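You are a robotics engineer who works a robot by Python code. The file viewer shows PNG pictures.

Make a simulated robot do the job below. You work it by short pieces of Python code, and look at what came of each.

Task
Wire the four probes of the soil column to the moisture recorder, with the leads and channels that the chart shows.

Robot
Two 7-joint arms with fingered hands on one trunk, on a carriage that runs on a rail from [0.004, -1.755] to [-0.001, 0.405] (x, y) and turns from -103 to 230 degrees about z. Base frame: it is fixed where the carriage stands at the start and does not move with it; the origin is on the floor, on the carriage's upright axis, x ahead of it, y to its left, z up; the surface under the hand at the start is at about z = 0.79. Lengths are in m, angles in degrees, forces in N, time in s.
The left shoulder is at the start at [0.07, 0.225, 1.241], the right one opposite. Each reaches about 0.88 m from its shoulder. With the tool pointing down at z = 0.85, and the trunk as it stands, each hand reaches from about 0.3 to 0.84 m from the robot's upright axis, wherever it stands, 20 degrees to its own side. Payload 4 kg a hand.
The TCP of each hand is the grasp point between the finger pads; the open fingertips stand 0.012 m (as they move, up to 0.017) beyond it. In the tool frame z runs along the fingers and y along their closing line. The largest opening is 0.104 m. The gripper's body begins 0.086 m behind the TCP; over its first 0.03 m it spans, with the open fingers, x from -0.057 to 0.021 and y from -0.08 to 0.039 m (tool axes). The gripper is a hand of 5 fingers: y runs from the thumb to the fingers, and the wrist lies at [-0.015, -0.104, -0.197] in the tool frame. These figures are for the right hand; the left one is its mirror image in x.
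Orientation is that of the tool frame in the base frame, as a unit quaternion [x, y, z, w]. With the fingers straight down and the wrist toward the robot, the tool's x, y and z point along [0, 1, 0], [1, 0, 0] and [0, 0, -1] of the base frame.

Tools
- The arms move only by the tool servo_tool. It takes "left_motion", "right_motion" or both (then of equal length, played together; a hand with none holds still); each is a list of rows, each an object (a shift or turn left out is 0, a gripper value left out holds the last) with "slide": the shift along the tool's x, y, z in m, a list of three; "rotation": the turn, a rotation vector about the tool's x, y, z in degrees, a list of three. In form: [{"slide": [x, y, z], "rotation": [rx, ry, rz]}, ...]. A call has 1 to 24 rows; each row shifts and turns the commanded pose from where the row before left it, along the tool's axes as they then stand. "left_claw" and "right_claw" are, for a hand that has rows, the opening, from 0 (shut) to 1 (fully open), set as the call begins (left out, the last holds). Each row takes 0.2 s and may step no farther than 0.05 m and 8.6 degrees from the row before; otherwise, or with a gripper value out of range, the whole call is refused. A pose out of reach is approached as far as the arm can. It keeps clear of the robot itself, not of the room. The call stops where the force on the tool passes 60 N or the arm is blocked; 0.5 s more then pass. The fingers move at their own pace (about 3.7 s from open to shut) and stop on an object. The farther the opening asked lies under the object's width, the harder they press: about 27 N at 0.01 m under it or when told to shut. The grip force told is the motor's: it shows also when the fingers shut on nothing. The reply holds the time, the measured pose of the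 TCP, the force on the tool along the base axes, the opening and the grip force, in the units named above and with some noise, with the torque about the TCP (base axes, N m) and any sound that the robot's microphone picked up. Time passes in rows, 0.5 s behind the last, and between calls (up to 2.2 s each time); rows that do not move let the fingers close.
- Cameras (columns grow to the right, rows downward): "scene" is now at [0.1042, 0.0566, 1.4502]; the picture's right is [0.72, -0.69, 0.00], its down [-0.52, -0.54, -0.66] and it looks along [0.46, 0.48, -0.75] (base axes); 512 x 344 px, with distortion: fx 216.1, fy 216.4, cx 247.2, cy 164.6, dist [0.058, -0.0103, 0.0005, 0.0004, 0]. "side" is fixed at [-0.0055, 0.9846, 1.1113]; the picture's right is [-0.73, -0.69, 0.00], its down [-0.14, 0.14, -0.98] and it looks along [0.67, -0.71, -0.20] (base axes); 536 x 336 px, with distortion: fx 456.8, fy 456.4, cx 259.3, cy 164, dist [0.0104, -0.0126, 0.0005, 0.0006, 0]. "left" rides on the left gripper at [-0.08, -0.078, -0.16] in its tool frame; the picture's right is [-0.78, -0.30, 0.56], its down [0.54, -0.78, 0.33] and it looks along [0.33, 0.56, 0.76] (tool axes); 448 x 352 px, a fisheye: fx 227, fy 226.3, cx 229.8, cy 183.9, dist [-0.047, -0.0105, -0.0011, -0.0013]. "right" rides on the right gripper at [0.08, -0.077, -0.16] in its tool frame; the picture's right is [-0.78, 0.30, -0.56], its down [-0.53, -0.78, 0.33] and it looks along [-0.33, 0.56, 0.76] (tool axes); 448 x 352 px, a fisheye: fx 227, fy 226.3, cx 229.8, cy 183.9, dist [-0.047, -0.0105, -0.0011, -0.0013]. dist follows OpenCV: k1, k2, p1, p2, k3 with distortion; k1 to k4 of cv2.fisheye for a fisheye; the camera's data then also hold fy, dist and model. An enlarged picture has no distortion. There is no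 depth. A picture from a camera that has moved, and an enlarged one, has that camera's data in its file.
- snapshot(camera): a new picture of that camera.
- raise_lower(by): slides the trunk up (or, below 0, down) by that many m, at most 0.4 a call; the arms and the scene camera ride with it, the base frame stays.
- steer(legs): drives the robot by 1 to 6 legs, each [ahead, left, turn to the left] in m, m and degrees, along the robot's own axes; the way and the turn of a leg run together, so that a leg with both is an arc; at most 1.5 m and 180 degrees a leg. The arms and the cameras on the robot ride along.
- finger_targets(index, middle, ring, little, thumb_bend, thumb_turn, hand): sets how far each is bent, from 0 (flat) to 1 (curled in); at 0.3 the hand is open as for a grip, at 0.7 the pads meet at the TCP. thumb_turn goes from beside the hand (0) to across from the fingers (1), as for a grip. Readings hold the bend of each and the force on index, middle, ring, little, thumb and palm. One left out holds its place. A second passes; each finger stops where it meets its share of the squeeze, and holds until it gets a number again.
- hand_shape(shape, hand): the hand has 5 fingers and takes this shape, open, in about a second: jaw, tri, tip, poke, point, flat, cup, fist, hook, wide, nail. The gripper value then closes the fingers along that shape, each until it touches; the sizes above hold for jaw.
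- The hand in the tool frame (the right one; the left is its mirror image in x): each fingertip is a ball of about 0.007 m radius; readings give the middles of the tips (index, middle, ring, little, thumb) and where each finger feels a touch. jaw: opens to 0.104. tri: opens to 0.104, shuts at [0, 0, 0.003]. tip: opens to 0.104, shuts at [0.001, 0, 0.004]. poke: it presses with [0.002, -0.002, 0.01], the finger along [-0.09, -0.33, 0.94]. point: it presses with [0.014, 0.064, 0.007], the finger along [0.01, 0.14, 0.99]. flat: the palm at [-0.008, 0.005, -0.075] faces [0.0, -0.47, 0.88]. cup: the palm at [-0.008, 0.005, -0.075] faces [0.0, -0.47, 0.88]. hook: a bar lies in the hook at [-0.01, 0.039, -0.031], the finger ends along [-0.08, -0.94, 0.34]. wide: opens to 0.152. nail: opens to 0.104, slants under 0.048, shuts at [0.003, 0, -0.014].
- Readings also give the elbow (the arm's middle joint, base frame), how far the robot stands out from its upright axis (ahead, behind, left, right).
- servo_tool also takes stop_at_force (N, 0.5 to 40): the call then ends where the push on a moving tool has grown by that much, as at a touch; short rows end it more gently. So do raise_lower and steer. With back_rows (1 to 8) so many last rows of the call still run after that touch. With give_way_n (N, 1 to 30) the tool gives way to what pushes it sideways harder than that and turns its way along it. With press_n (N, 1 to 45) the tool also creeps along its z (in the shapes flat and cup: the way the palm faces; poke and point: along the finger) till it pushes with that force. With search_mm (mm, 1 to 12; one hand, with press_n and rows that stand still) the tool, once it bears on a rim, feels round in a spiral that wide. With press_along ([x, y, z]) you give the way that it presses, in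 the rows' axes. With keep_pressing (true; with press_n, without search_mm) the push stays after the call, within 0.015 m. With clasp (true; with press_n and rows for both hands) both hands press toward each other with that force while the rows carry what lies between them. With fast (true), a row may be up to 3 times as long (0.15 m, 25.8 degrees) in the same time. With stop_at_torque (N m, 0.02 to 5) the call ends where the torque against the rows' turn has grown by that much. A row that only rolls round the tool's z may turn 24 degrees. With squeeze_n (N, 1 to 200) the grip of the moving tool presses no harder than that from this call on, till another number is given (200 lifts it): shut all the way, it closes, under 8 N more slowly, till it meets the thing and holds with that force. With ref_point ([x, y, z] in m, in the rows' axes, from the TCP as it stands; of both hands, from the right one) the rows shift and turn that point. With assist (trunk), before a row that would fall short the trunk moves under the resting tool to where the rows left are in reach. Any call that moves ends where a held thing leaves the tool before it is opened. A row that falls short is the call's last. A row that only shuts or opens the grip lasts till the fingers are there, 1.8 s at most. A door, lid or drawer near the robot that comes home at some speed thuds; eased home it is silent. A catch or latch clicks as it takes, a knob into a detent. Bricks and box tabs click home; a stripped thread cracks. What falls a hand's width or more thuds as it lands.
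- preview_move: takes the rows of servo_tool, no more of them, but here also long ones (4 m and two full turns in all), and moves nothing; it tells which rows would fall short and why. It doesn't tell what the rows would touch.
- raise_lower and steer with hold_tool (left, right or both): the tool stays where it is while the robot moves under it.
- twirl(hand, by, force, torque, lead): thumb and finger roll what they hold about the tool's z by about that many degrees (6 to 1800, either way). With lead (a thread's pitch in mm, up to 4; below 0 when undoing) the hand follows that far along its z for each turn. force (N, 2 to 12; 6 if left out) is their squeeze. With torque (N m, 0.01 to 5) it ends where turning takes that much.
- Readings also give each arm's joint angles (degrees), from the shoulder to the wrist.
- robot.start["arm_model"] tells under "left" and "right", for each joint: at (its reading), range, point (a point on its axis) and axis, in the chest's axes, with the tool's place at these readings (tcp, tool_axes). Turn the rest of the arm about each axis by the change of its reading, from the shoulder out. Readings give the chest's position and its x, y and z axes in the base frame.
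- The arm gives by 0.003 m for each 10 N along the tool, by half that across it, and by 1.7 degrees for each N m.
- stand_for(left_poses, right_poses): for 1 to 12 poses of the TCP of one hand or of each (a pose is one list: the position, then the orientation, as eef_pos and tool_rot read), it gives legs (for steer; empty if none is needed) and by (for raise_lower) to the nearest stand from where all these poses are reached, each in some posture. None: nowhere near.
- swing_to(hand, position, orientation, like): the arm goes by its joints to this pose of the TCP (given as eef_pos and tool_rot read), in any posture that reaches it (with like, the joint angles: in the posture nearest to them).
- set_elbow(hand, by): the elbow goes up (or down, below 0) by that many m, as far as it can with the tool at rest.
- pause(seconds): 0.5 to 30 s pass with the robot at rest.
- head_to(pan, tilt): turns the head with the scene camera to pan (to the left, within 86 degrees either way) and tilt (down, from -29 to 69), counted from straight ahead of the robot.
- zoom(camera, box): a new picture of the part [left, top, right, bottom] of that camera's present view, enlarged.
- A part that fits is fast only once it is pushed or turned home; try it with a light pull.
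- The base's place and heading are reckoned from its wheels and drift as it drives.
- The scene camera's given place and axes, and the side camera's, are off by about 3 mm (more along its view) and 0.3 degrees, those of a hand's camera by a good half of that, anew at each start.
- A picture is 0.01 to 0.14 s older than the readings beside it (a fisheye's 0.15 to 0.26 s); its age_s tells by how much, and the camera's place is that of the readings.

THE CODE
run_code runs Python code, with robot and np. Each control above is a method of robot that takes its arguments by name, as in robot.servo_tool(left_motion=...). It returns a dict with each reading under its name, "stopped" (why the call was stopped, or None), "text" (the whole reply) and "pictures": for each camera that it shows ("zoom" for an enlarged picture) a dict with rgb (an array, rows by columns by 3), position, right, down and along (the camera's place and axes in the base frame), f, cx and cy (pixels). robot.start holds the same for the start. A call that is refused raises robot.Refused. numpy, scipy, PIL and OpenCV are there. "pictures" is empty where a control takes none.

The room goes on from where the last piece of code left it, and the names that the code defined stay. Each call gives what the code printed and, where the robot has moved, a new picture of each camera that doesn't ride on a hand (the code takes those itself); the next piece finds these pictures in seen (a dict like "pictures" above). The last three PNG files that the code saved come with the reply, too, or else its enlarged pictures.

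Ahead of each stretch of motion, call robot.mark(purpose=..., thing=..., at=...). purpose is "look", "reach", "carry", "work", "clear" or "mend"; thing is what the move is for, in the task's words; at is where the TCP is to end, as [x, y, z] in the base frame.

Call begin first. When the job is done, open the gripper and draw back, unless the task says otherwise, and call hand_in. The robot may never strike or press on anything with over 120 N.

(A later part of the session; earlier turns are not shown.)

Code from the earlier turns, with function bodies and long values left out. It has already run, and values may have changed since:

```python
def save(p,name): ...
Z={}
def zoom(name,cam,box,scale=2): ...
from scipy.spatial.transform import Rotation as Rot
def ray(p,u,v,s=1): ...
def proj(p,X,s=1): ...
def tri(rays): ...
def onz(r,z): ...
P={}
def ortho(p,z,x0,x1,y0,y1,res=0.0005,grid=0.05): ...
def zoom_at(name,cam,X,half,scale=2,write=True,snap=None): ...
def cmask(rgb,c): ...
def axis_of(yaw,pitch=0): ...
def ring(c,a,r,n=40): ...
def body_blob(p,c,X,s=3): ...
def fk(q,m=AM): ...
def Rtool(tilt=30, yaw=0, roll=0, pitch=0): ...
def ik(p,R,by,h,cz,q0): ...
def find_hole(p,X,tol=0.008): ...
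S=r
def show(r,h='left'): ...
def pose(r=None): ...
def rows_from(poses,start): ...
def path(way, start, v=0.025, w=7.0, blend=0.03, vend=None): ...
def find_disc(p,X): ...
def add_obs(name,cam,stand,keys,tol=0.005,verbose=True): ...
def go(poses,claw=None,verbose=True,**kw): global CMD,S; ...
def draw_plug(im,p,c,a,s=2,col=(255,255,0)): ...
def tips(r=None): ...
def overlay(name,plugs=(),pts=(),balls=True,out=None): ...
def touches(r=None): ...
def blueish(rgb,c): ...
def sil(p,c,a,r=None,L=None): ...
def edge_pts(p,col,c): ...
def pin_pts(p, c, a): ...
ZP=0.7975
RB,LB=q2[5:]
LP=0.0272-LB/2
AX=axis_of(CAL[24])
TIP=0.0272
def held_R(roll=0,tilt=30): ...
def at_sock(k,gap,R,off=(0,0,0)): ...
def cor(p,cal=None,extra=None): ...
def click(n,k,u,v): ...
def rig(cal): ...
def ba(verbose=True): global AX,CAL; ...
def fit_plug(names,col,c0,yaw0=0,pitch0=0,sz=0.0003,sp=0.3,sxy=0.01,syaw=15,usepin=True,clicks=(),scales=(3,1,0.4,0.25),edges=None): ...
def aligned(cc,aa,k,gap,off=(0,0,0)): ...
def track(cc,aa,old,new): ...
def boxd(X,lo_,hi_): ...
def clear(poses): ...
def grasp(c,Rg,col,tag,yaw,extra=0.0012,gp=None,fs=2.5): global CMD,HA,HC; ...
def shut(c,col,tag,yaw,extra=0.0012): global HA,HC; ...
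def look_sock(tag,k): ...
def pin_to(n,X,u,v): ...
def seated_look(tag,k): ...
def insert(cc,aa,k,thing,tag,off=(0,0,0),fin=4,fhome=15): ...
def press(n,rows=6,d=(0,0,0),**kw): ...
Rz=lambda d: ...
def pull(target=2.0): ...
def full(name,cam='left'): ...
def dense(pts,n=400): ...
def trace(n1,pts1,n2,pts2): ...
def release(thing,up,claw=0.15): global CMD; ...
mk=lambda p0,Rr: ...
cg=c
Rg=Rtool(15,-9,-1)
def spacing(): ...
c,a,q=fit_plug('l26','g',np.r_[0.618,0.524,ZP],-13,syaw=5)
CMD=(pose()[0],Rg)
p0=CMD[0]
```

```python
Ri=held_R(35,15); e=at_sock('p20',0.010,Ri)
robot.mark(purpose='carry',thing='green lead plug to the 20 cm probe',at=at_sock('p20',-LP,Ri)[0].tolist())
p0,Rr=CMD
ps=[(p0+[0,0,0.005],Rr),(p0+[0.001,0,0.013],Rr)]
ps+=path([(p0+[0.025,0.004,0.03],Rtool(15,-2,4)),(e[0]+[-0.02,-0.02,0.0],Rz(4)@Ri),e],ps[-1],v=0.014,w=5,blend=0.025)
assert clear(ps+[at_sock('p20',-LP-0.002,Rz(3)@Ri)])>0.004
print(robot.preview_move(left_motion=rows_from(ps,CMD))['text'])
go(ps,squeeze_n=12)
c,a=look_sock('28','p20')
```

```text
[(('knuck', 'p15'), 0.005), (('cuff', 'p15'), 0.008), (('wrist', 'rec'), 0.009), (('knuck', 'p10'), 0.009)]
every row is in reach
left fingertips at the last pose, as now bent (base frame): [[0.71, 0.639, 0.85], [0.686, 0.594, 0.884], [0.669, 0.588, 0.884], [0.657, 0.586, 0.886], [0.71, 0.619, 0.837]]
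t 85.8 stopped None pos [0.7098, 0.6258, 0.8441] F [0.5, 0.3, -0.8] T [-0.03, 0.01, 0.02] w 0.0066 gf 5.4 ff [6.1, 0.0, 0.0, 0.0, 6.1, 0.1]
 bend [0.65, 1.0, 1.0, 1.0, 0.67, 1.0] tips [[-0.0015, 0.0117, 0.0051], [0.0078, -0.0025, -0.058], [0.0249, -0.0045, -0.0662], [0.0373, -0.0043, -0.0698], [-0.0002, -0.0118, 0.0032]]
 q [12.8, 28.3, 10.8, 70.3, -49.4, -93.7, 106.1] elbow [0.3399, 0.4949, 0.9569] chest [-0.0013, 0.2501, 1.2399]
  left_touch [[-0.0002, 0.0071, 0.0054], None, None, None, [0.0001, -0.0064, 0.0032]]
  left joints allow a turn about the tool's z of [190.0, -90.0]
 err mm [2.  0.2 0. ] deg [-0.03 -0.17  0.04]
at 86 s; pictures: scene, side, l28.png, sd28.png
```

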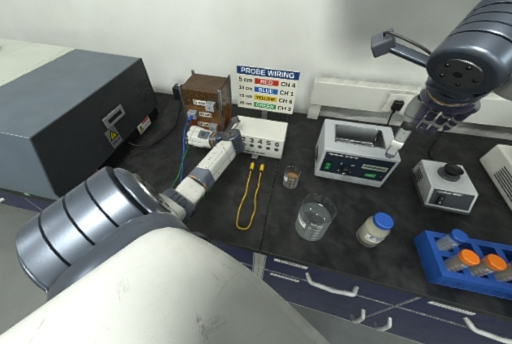

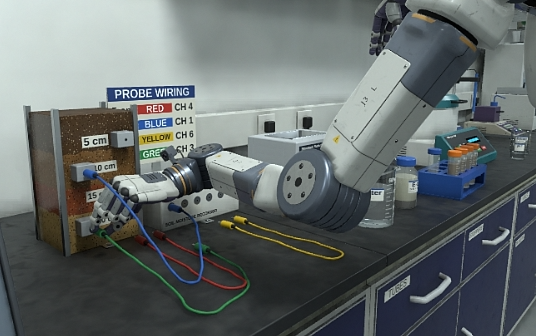

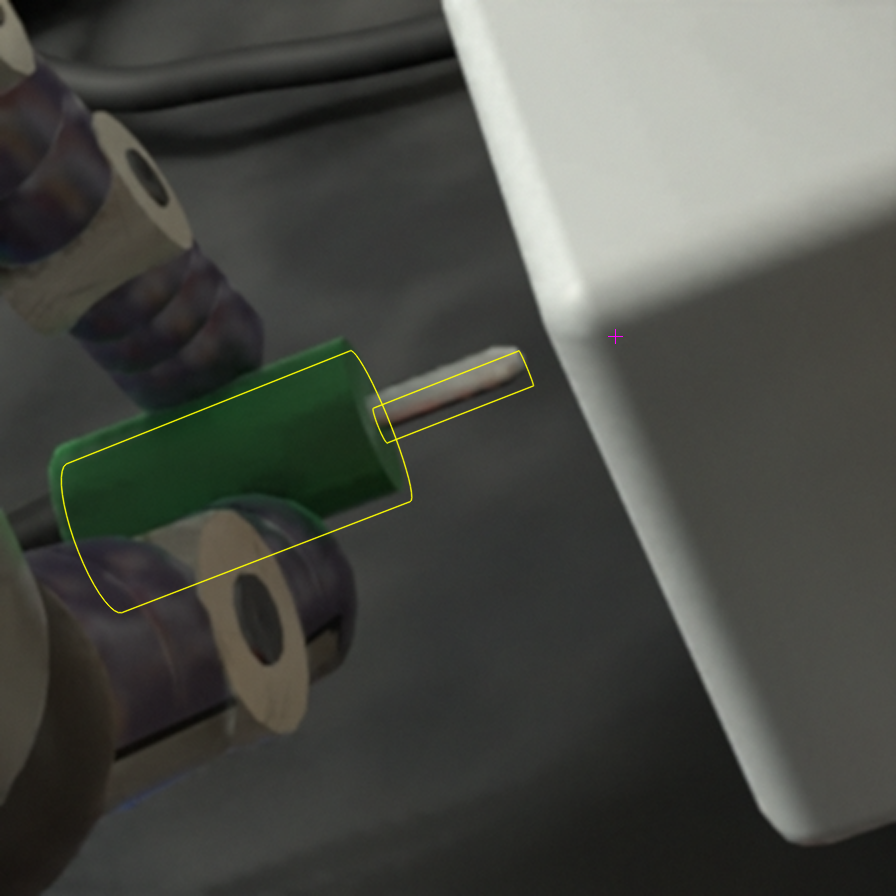

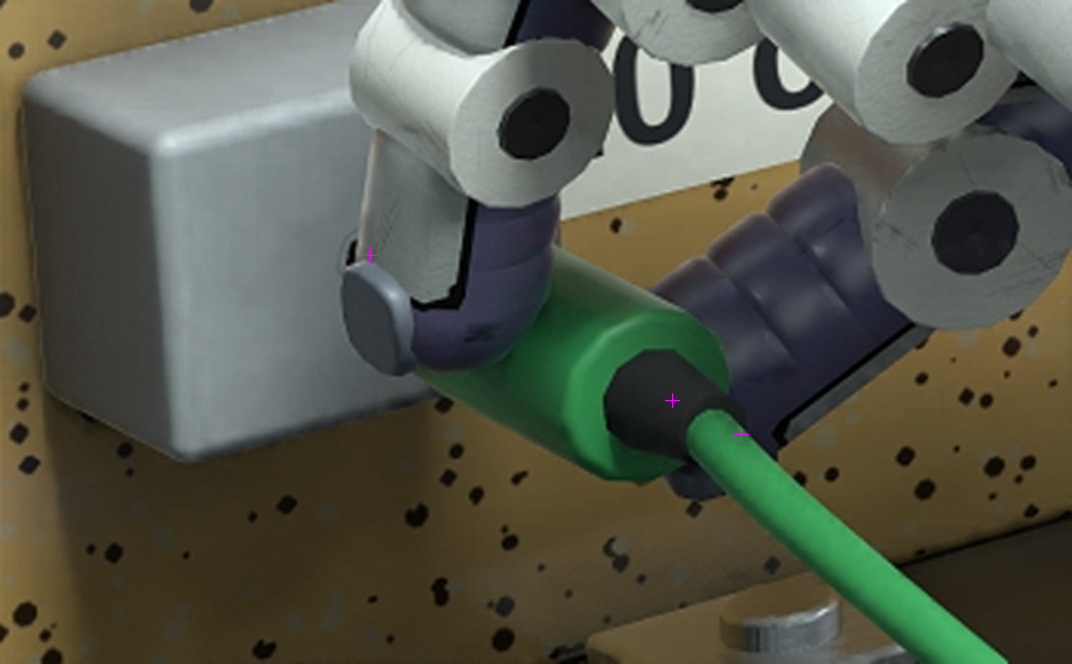

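```python
full('l28f'); zoom_at('sc28','scene',c,16); zoom_at('sc28b','scene',np.array([0.71,0.52,0.9]),43)
```

```text
at 86 s; pictures: l28f.png, sc28.png, sc28b.png
```

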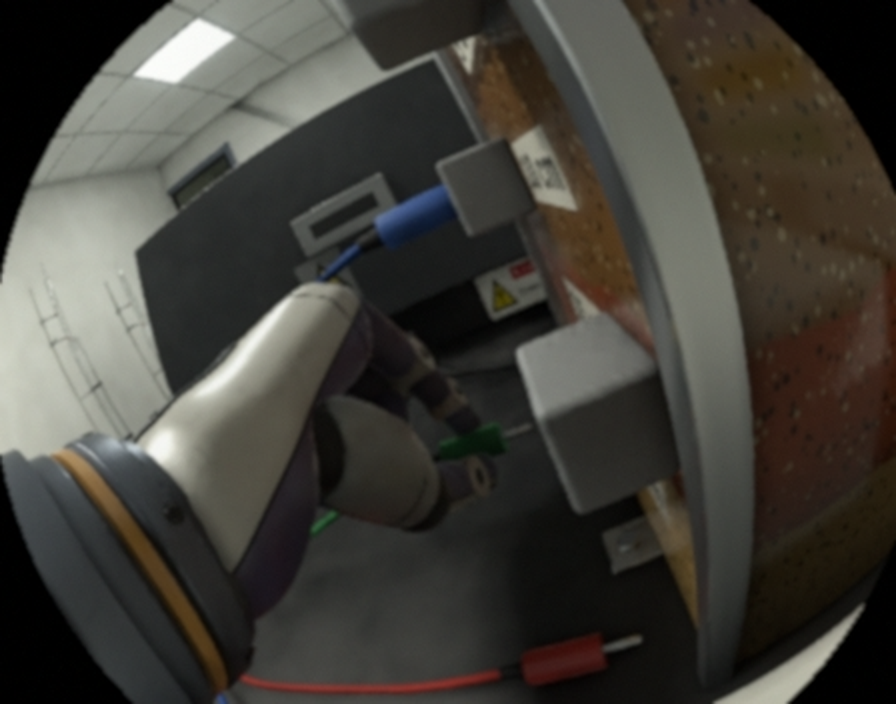

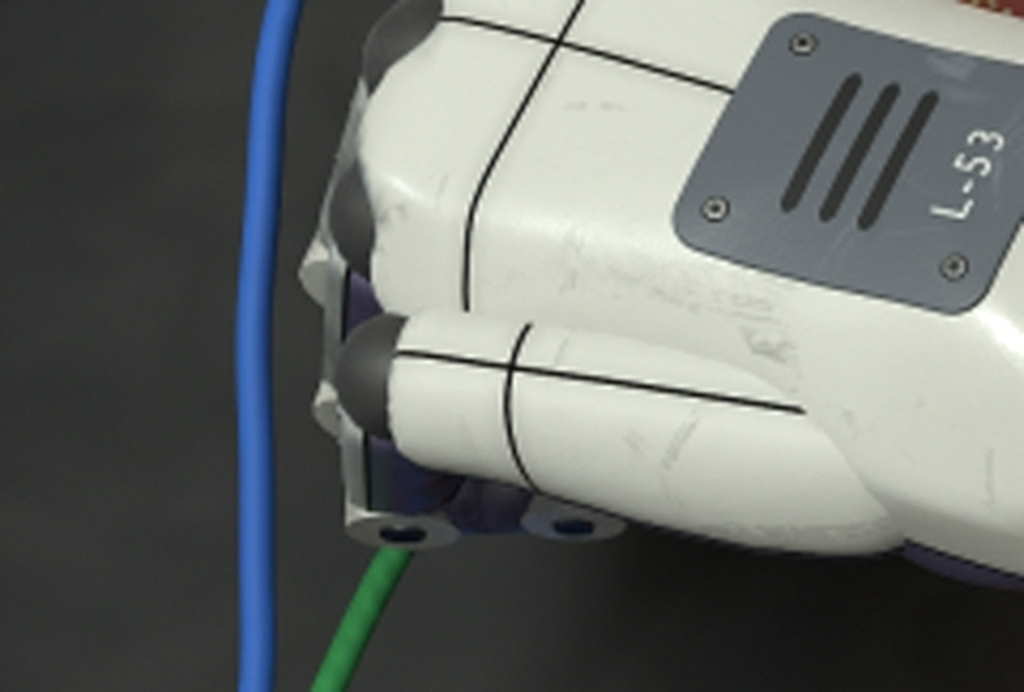

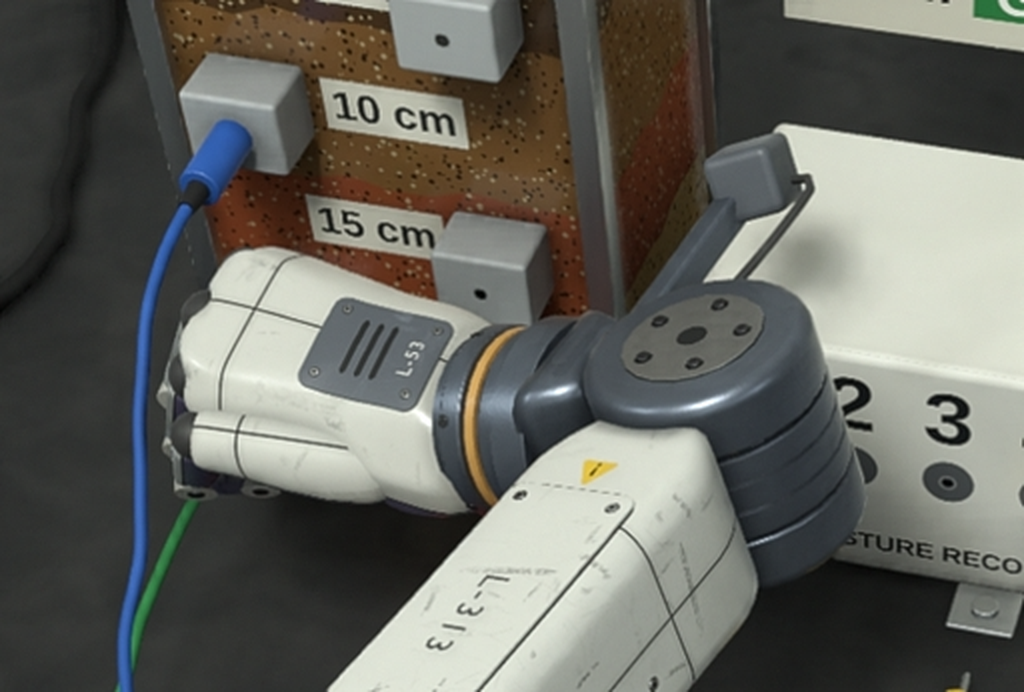

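```python
cs=P['p10']-AX*LB/2
zoom_at('l28b','left',cs,38,write=False)
cb_,ab_,_=fit_plug('l28b','b',cs,1.5,1.3,sz=0.003,sp=1,sxy=0.002,syaw=0.5,usepin=False); print('blue off',(cb_-cs-[0,-0.0004,-0.0003])*1000); overlay('l28b',[(cs,AX)],balls=False)
pin_to('sd28',P['p20'],366,259)
cc,aa,q=fit_plug(['l28','sd28'],'g',c,0,1,sz=0.002,sp=8,clicks=[('sd28',-LB/2,651,398),('sd28',-0.0243,716,435)],edges={'sd28':[416,374,500,422,590,471,560,245,620,277,680,308,731,380]})
overlay('l28',[(cc,aa)],[P['p20']],balls=False)
overlay('sd28',[(cc,aa)],[P['p20'],cc-aa*LB/2,cc-aa*0.0243],balls=False)
print('tip-sock',(cc+aa*TIP-P['p20'])*1000,'c-pred',(cc-c)*1000)
```

```text
plug [0.7315 0.6261 0.9414] yaw 1.3 pitch 0.9 inl [0.6] [0] cost 6.0
blue off [-0.1819 -1.9554  1.092 ]
sd28 shift [-4.1581  3.5908]
plug [0.7099 0.6298 0.8418] yaw -1.1 pitch 0.6 inl [0.3 1. ] [8, 0] cost 10.4
tip-sock [-8.339   0.7318  1.4261] c-pred [-0.3253  1.2555  1.1481]
at 86 s; pictures: l28b.png, l28.png, sd28.png
```

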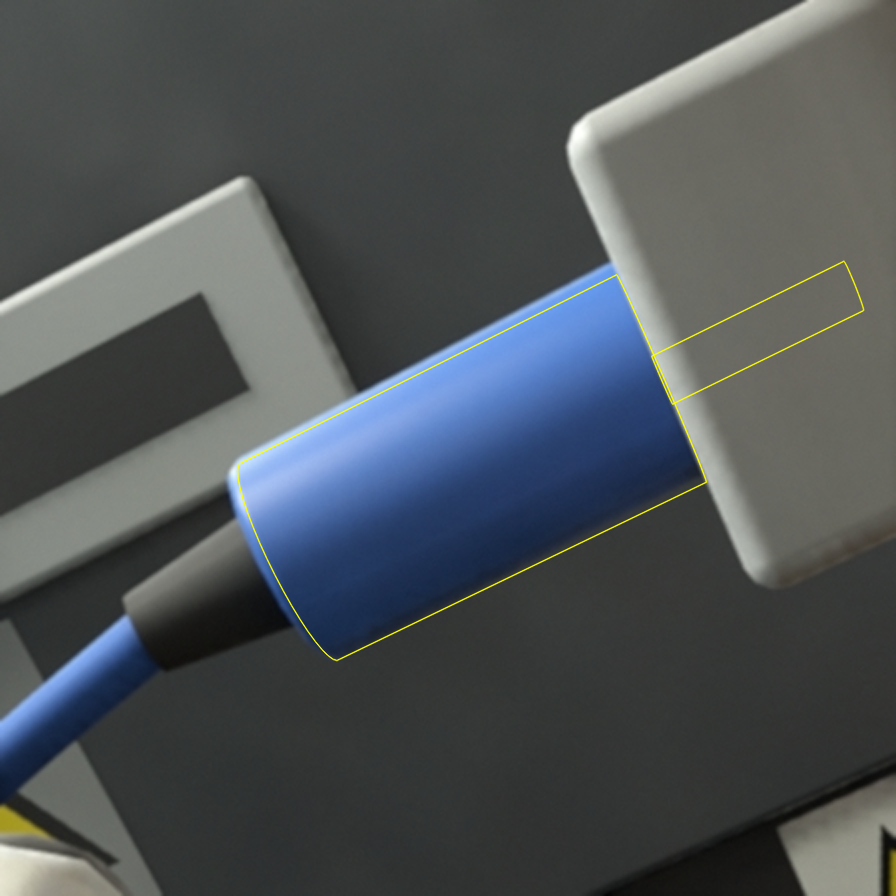

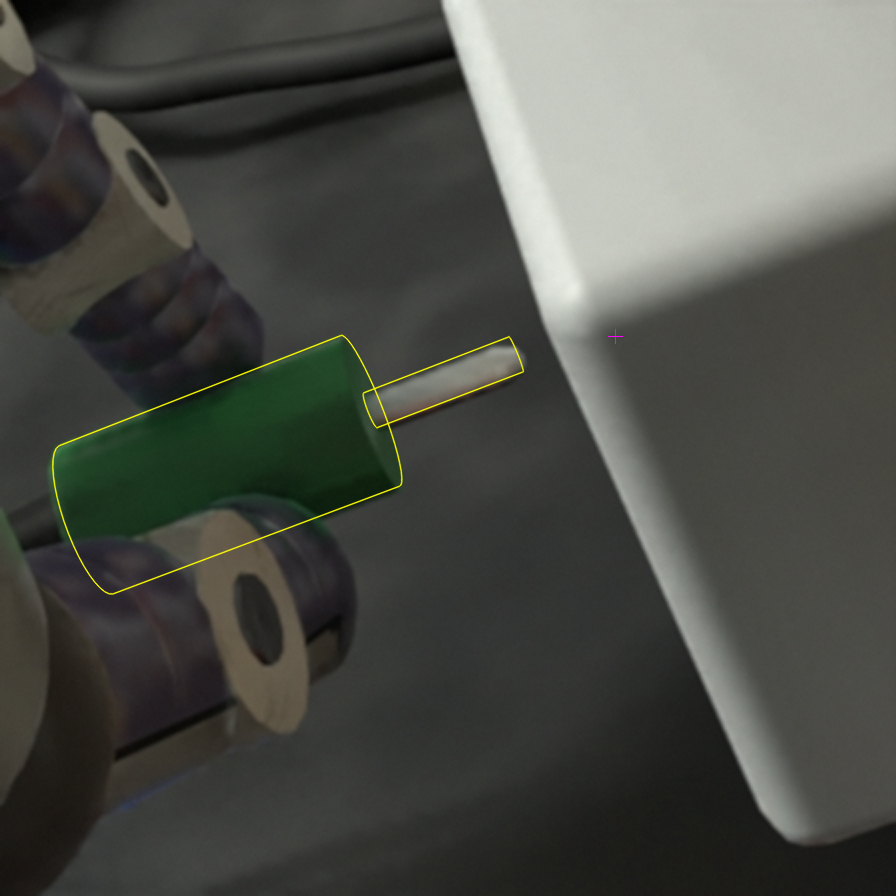

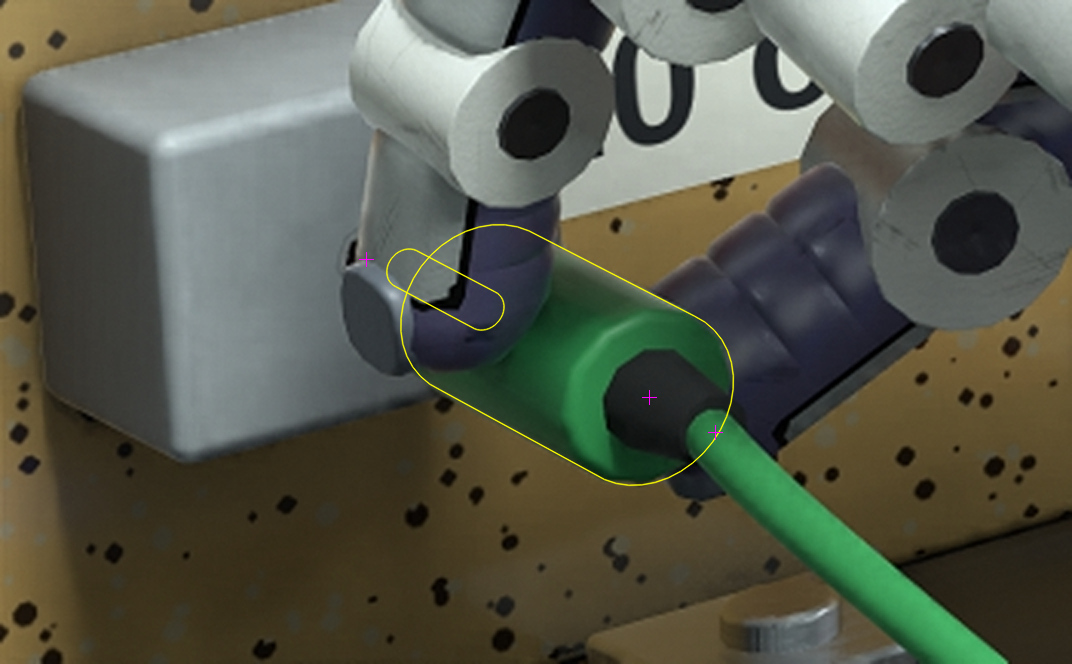

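```python
robot.mark(purpose='work',thing='green lead plug into the 20 cm probe',at=at_sock('p20',-LP,Ri)[0].tolist())
old=CMD; e=aligned(cc,aa,'p20',0.0025)
go(path([e],CMD,v=0.004,blend=0.002),squeeze_n=200); c,a=track(cc,aa,old,e)
def near_look(tag,k,c,a):
    zoom_at('l'+tag,'left',c+a*0.012,38); zoom_at('sd'+tag,'side',c,24); Z['sd'+tag]['cx']-=2.2; Z['sd'+tag]['cy']+=2.1
    overlay('l'+tag,[(c,a)],[P[k]],balls=False); overlay('sd'+tag,[(c,a)],[P[k],c-a*LB/2,c-a*0.0243],balls=False)
near_look('29','p20',c,a)
zoom_at('l29b','left',cs,38,write=False); overlay('l29b',[(cs,AX)],balls=False)
```

```text
t 86.9 stopped None pos [0.7149, 0.625, 0.8446] F [-0.2, 0.7, 0.0] T [0.0, 0.01, -0.02] w 0.0054 gf 12.4 ff [12.1, 0.0, 0.1, 0.0, 12.1, 0.1]
 bend [0.65, 1.0, 1.0, 1.0, 0.68, 1.0] tips [[-0.0015, 0.0117, 0.0051], [0.0086, -0.0021, -0.0593], [0.0249, -0.0039, -0.0655], [0.0372, -0.0058, -0.0708], [-0.0012, -0.0106, 0.0028]]
 q [15.6, 28.2, 10.4, 66.6, -50.0, -94.1, 106.6] elbow [0.3533, 0.4918, 0.9605] chest [-0.0012, 0.2501, 1.2399]
  left_touch [[-0.0009, 0.0085, 0.0049], None, None, None, [-0.0015, -0.0059, 0.0036]]
  left joints allow a turn about the tool's z of [190.0, -80.0]
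 err mm [1.1 0.9 1.7] deg [-0.13 -0.27  0.15]
at 87 s; pictures: scene, side, l29.png, sd29.png, l29b.png
```

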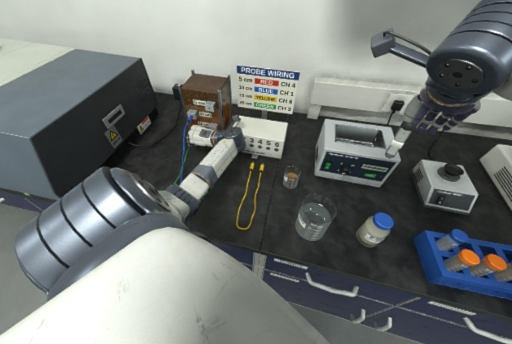

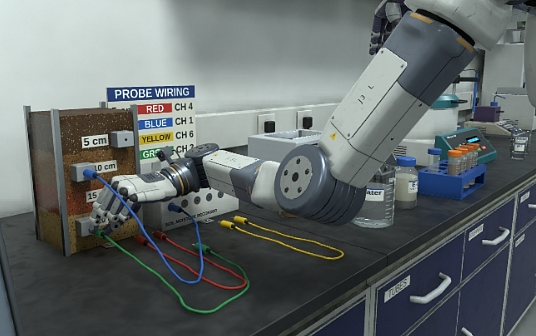

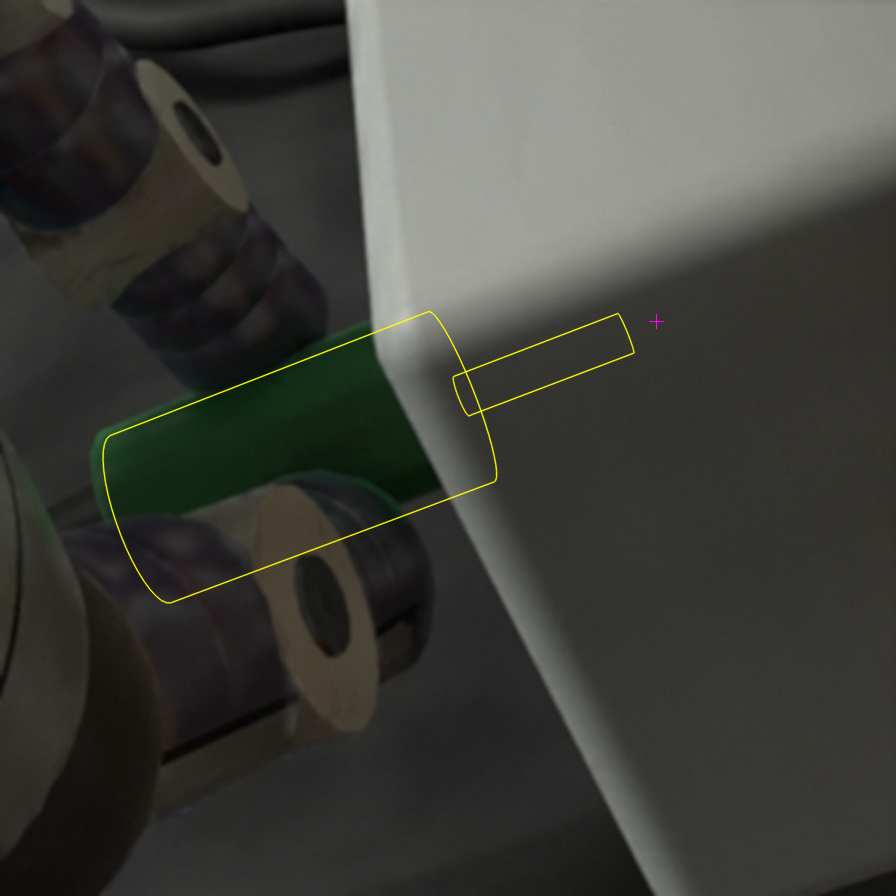

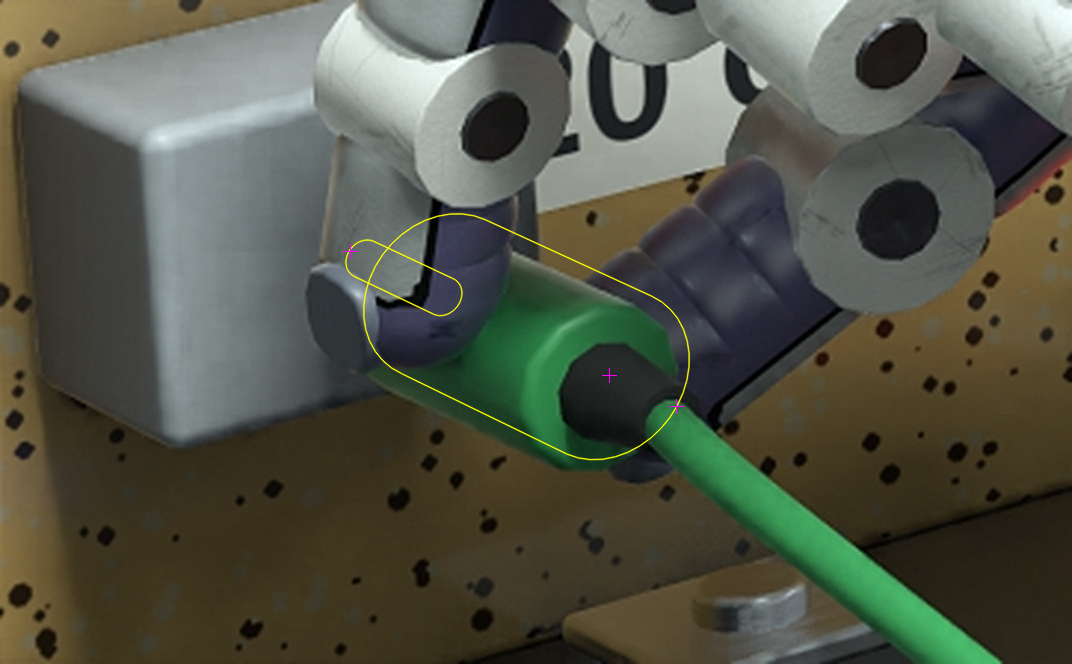

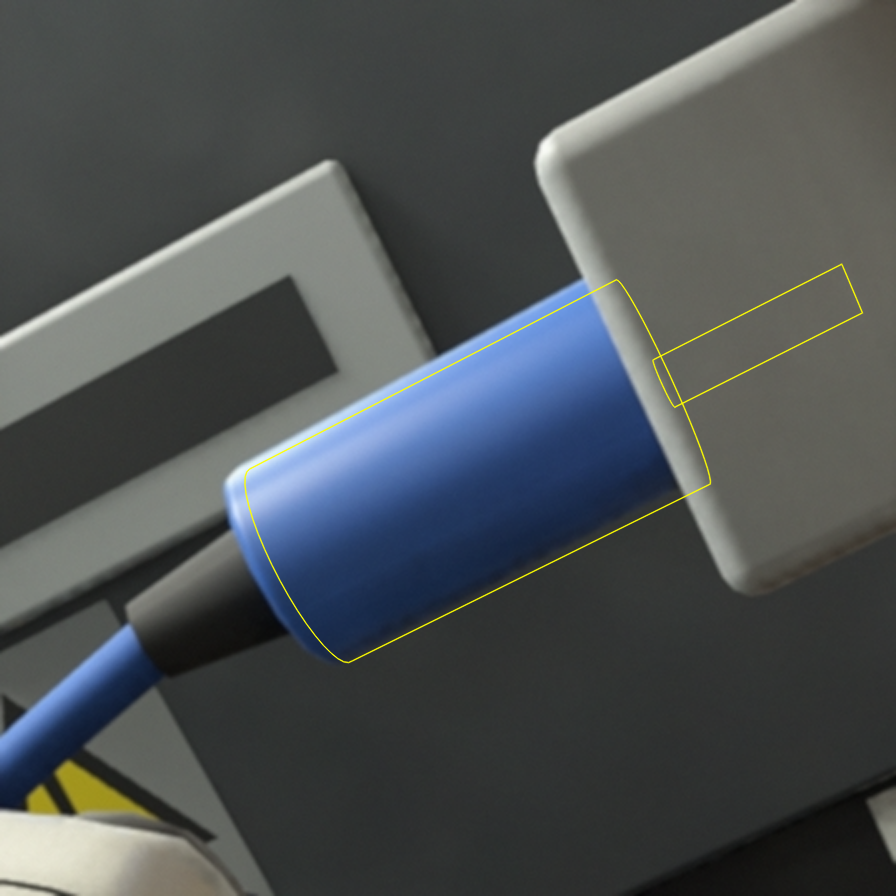

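```python
def enter(off,depth=0.009,fs=6):
    st=pose()[0]; n=int(np.ceil(depth/0.002))
    go([(CMD[0]+np.array(off)+AX*d,CMD[1]) for d in [0.0003]+list(np.linspace(0,depth,n+1)[1:])],stop_at_force=fs); print('moved',(pose()[0]-st)*1000)
    return not S['stopped']
def home(n=13,turn=2.5,shift=0.0008,rows=12):
    st=pose()[0]; p0,Rr=CMD; yv=Rr[:,1]-AX*(Rr[:,1]@AX); yv/=np.linalg.norm(yv); nv=np.cross(AX,yv)
    ps=[(p0-yv*shift*min(1,i/5),Rot.from_rotvec(nv*np.radians(turn*min(1,i/5))).as_matrix()@Rr) for i in range(1,rows+1)]
    go(ps,press_n=n,press_along=(ps[2][1].T@AX).tolist()); print('moved',(pose()[0]-st)*1000)
if enter((0,-0.0005,0.0009)): home()
seated_look('30','p20')
```

```text
t 88.8 stopped None pos [0.7216, 0.6242, 0.8458] F [-1.3, -1.5, -0.1] T [-0.01, 0.0, -0.02] w 0.0056 gf 21.4 ff [19.4, 0.0, 0.1, 0.1, 20.9, 0.0]
 bend [0.67, 1.0, 1.0, 1.0, 0.68, 1.0] tips [[-0.001, 0.0106, 0.004], [0.0086, -0.0021, -0.0593], [0.0249, -0.0039, -0.0655], [0.0372, -0.0058, -0.0708], [0.0023, -0.0091, 0.0028]]
 q [17.0, 28.4, 10.1, 65.0, -50.1, -93.5, 106.7] elbow [0.3561, 0.4874, 0.9615] chest [-0.0017, 0.2501, 1.2399]
  left_touch [[-0.0014, 0.0076, 0.0048], None, None, None, [0.0015, -0.0063, 0.0044]]
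  left joints allow a turn about the tool's z of [140.0, -80.0]
 err mm [-1.2  0.5  2. ] deg [-0.13 -0.27  0.15]
moved [ 6.7 -0.8  1.2]
t 91.5 stopped None pos [0.7302, 0.6232, 0.8467] F [-11.0, -2.8, 1.1] T [0.0, 0.01, 0.03] w 0.0043 gf 27.0 ff [24.8, 0.0, 0.1, 0.0, 27.8, 0.0]
 bend [0.66, 1.0, 1.0, 1.0, 0.68, 1.0] tips [[-0.0014, 0.0107, 0.0045], [0.0086, -0.0021, -0.0593], [0.0249, -0.0039, -0.0655], [0.0372, -0.0058, -0.0708], [0.0018, -0.0089, 0.002]]
 q [20.7, 28.2, 9.6, 59.9, -51.1, -93.4, 109.3] elbow [0.3691, 0.4738, 0.969] chest [-0.0034, 0.2512, 1.24]
  left_mean force [-9.24, -2.33, 1.25]
  left_touch [[0.0005, 0.0061, 0.0051], None, None, None, [0.0021, -0.0053, 0.0034]]
  right_mean force [0.11, 0.12, 0.13]
  left joints allow a turn about the tool's z of [280.0, -70.0]
 err mm [7.4 0.2 3.3] deg [-0.26  0.06  0.03]
moved [ 8.6 -1.   0.9]
at 92 s; pictures: scene, side, l30.png, sd30.png
```

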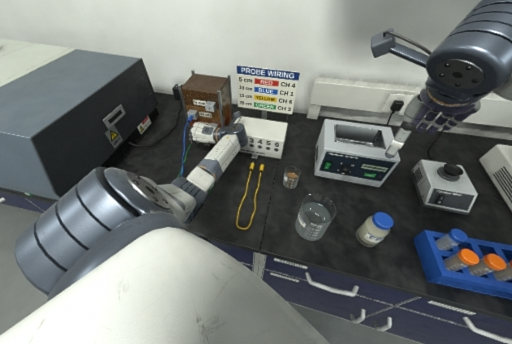

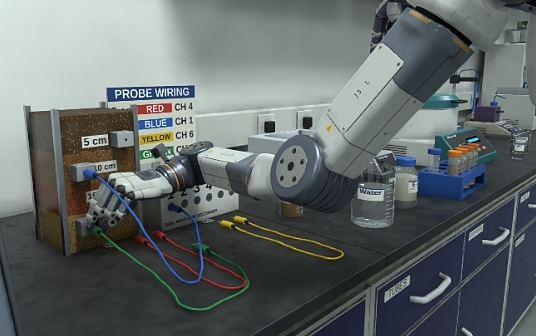

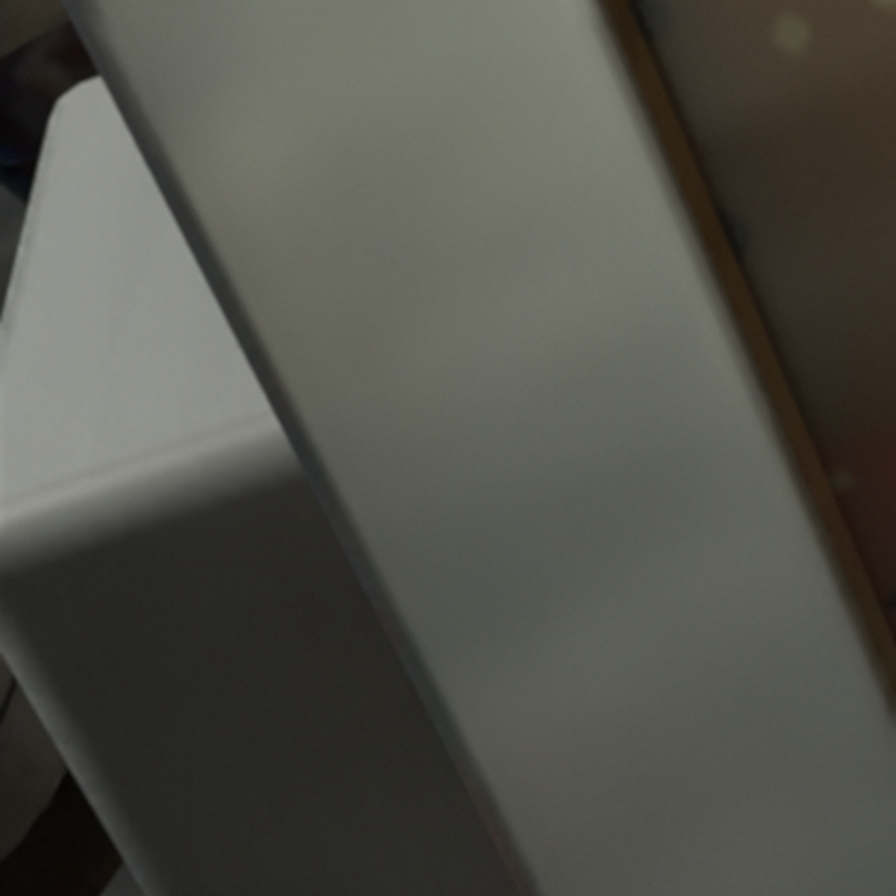

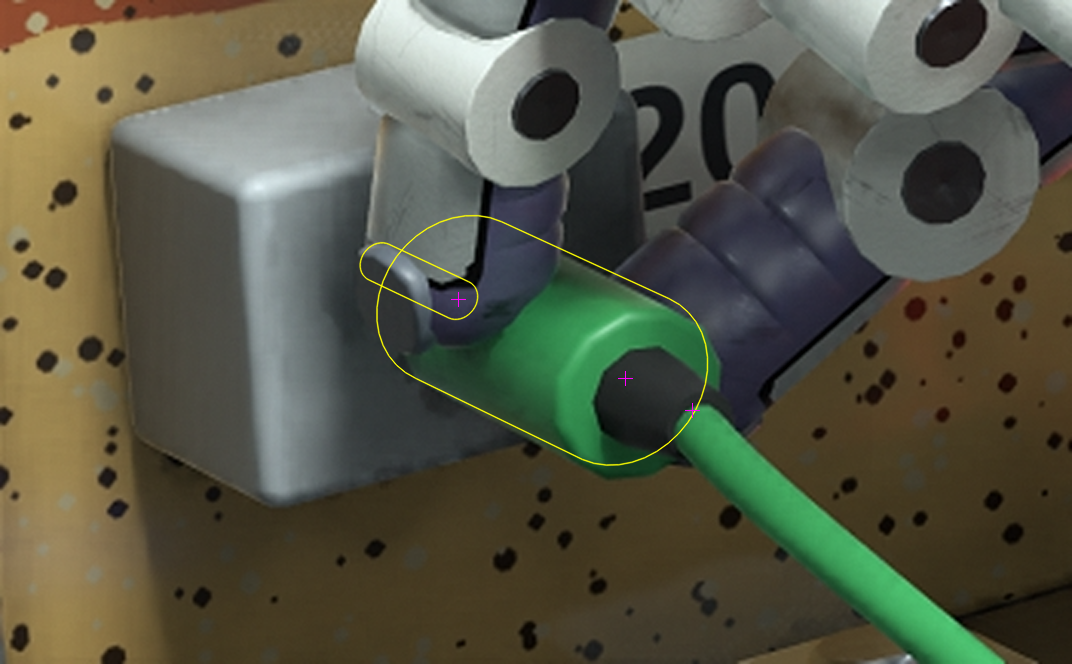

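```python
press(16,9,d=(0,-0.0008,0.0004))
def side_seat(tag,k):
    cs=P[k]-AX*LB/2; zoom_at('sd'+tag,'side',cs,24); Z['sd'+tag]['cx']-=2.2; Z['sd'+tag]['cy']+=2.1
    overlay('sd'+tag,[(cs,AX)],[P[k],cs-AX*LB/2,cs-AX*0.0243],balls=False)
side_seat('31','p20'); full('l31f');
```

```text
t 93.5 stopped None pos [0.7353, 0.6216, 0.8462] F [-14.2, -3.5, 0.1] T [-0.07, 0.06, 0.02] w 0.0044 gf 27.1 ff [23.3, 0.0, 0.1, 0.0, 27.4, 0.1]
 bend [0.66, 1.0, 1.0, 1.0, 0.68, 1.0] tips [[-0.0014, 0.0107, 0.0045], [0.0086, -0.0021, -0.0593], [0.0249, -0.0039, -0.0655], [0.0372, -0.0058, -0.0708], [0.0013, -0.0087, 0.0028]]
 q [22.0, 28.3, 9.3, 58.1, -51.3, -92.9, 109.6] elbow [0.3771, 0.4734, 0.9702] chest [-0.0038, 0.2511, 1.24]
  left_mean force [-11.85, -3.17, 0.38]
  left_touch [[-0.0001, 0.0071, 0.0055], None, None, None, [0.0006, -0.0053, 0.0047]]
  right_mean force [-0.09, 0.28, 0.13]
  left joints allow a turn about the tool's z of [260.0, -60.0]
  heard snap
 err mm [ 5.1 -0.8 -0.9] deg [-0.11  0.11  0.02]
moved [ 5.1 -1.6 -0.5]
at 94 s; pictures: scene, side, sd31.png, l31f.png
```

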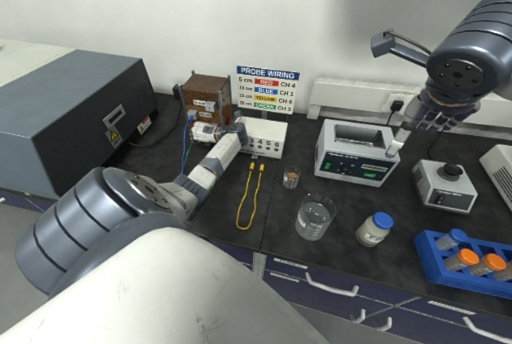

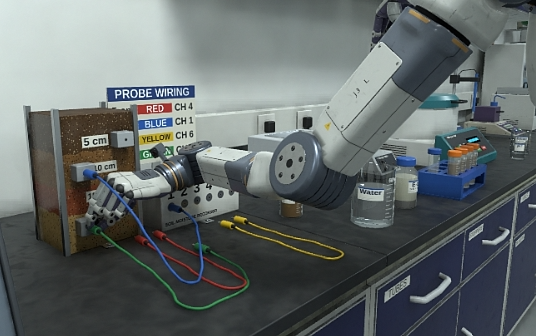

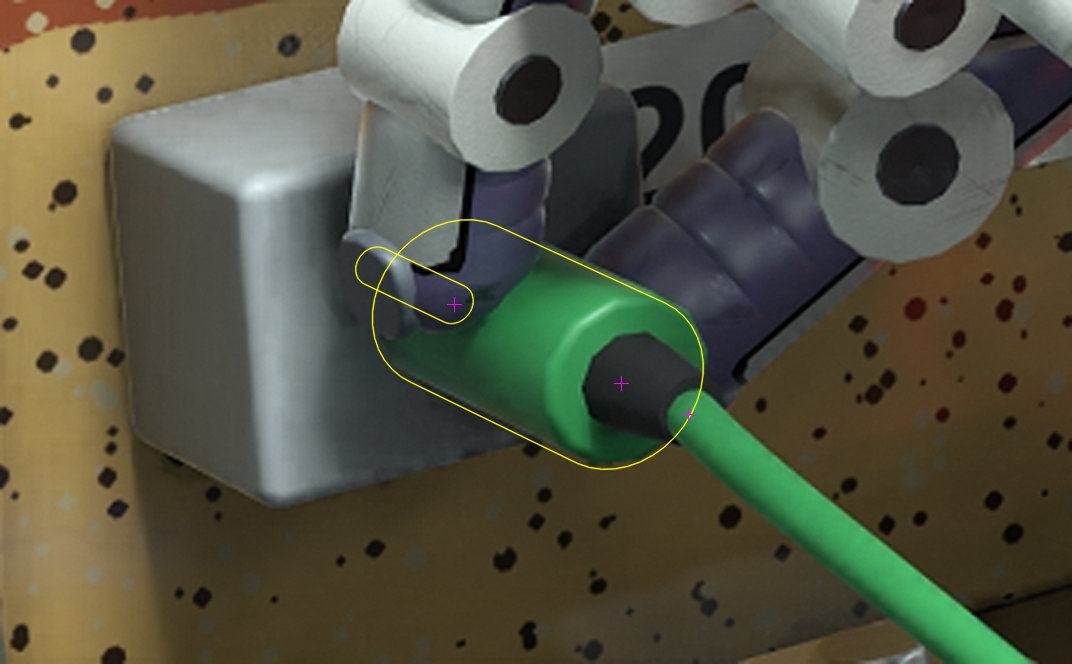

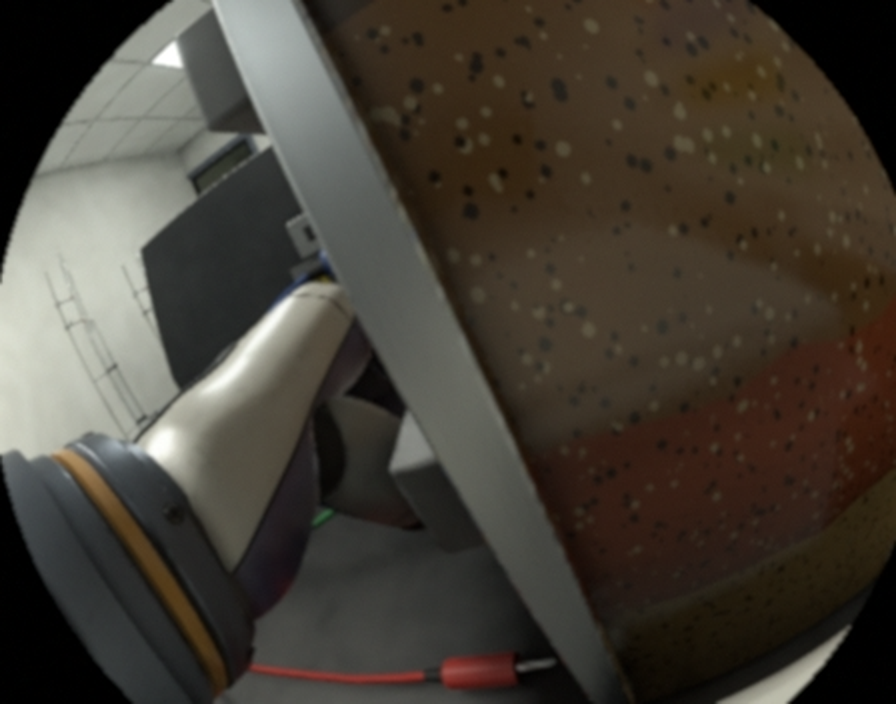

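```python
pull(2.3)
side_seat('32','p20'); zoom('sd32b','side',[70,180,290,320])['cam']='side'
zoom_at('l32','left',P['r1'],45)
```

```text
t 95.0 stopped None pos [0.7342, 0.62, 0.8482] F [0.8, -5.7, 6.1] T [-0.03, -0.04, -0.03] w 0.0061 gf 4.9 ff [4.6, 0.1, 0.0, 0.0, 9.1, 0.1]
 bend [0.7, 0.95, 0.97, 0.98, 0.72, 1.0] tips [[-0.0008, 0.0072, 0.0025], [0.0078, -0.0038, -0.0511], [0.0247, -0.0063, -0.0574], [0.0361, -0.0081, -0.0641], [-0.0025, -0.0049, 0.0024]]
 q [21.0, 28.1, 9.6, 60.3, -51.4, -93.3, 109.4] elbow [0.3698, 0.4723, 0.972] chest [-0.002, 0.2495, 1.2418]
  left_mean force [0.46, -6.0, 7.0]
  left_touch [[0.0003, 0.0033, 0.0059], None, None, None, [-0.0009, -0.0026, 0.0071]]
  right_mean force [0.04, -0.11, -0.05]
  left joints allow a turn about the tool's z of [290.0, -70.0]
 err mm [ 7.8 -1.5  2. ] deg [ 0.18 -0.73 -0.33]
moved [-1.1 -1.6  2. ]
at 95 s; pictures: scene, side, sd32.png, sd32b.png, l32.png
```

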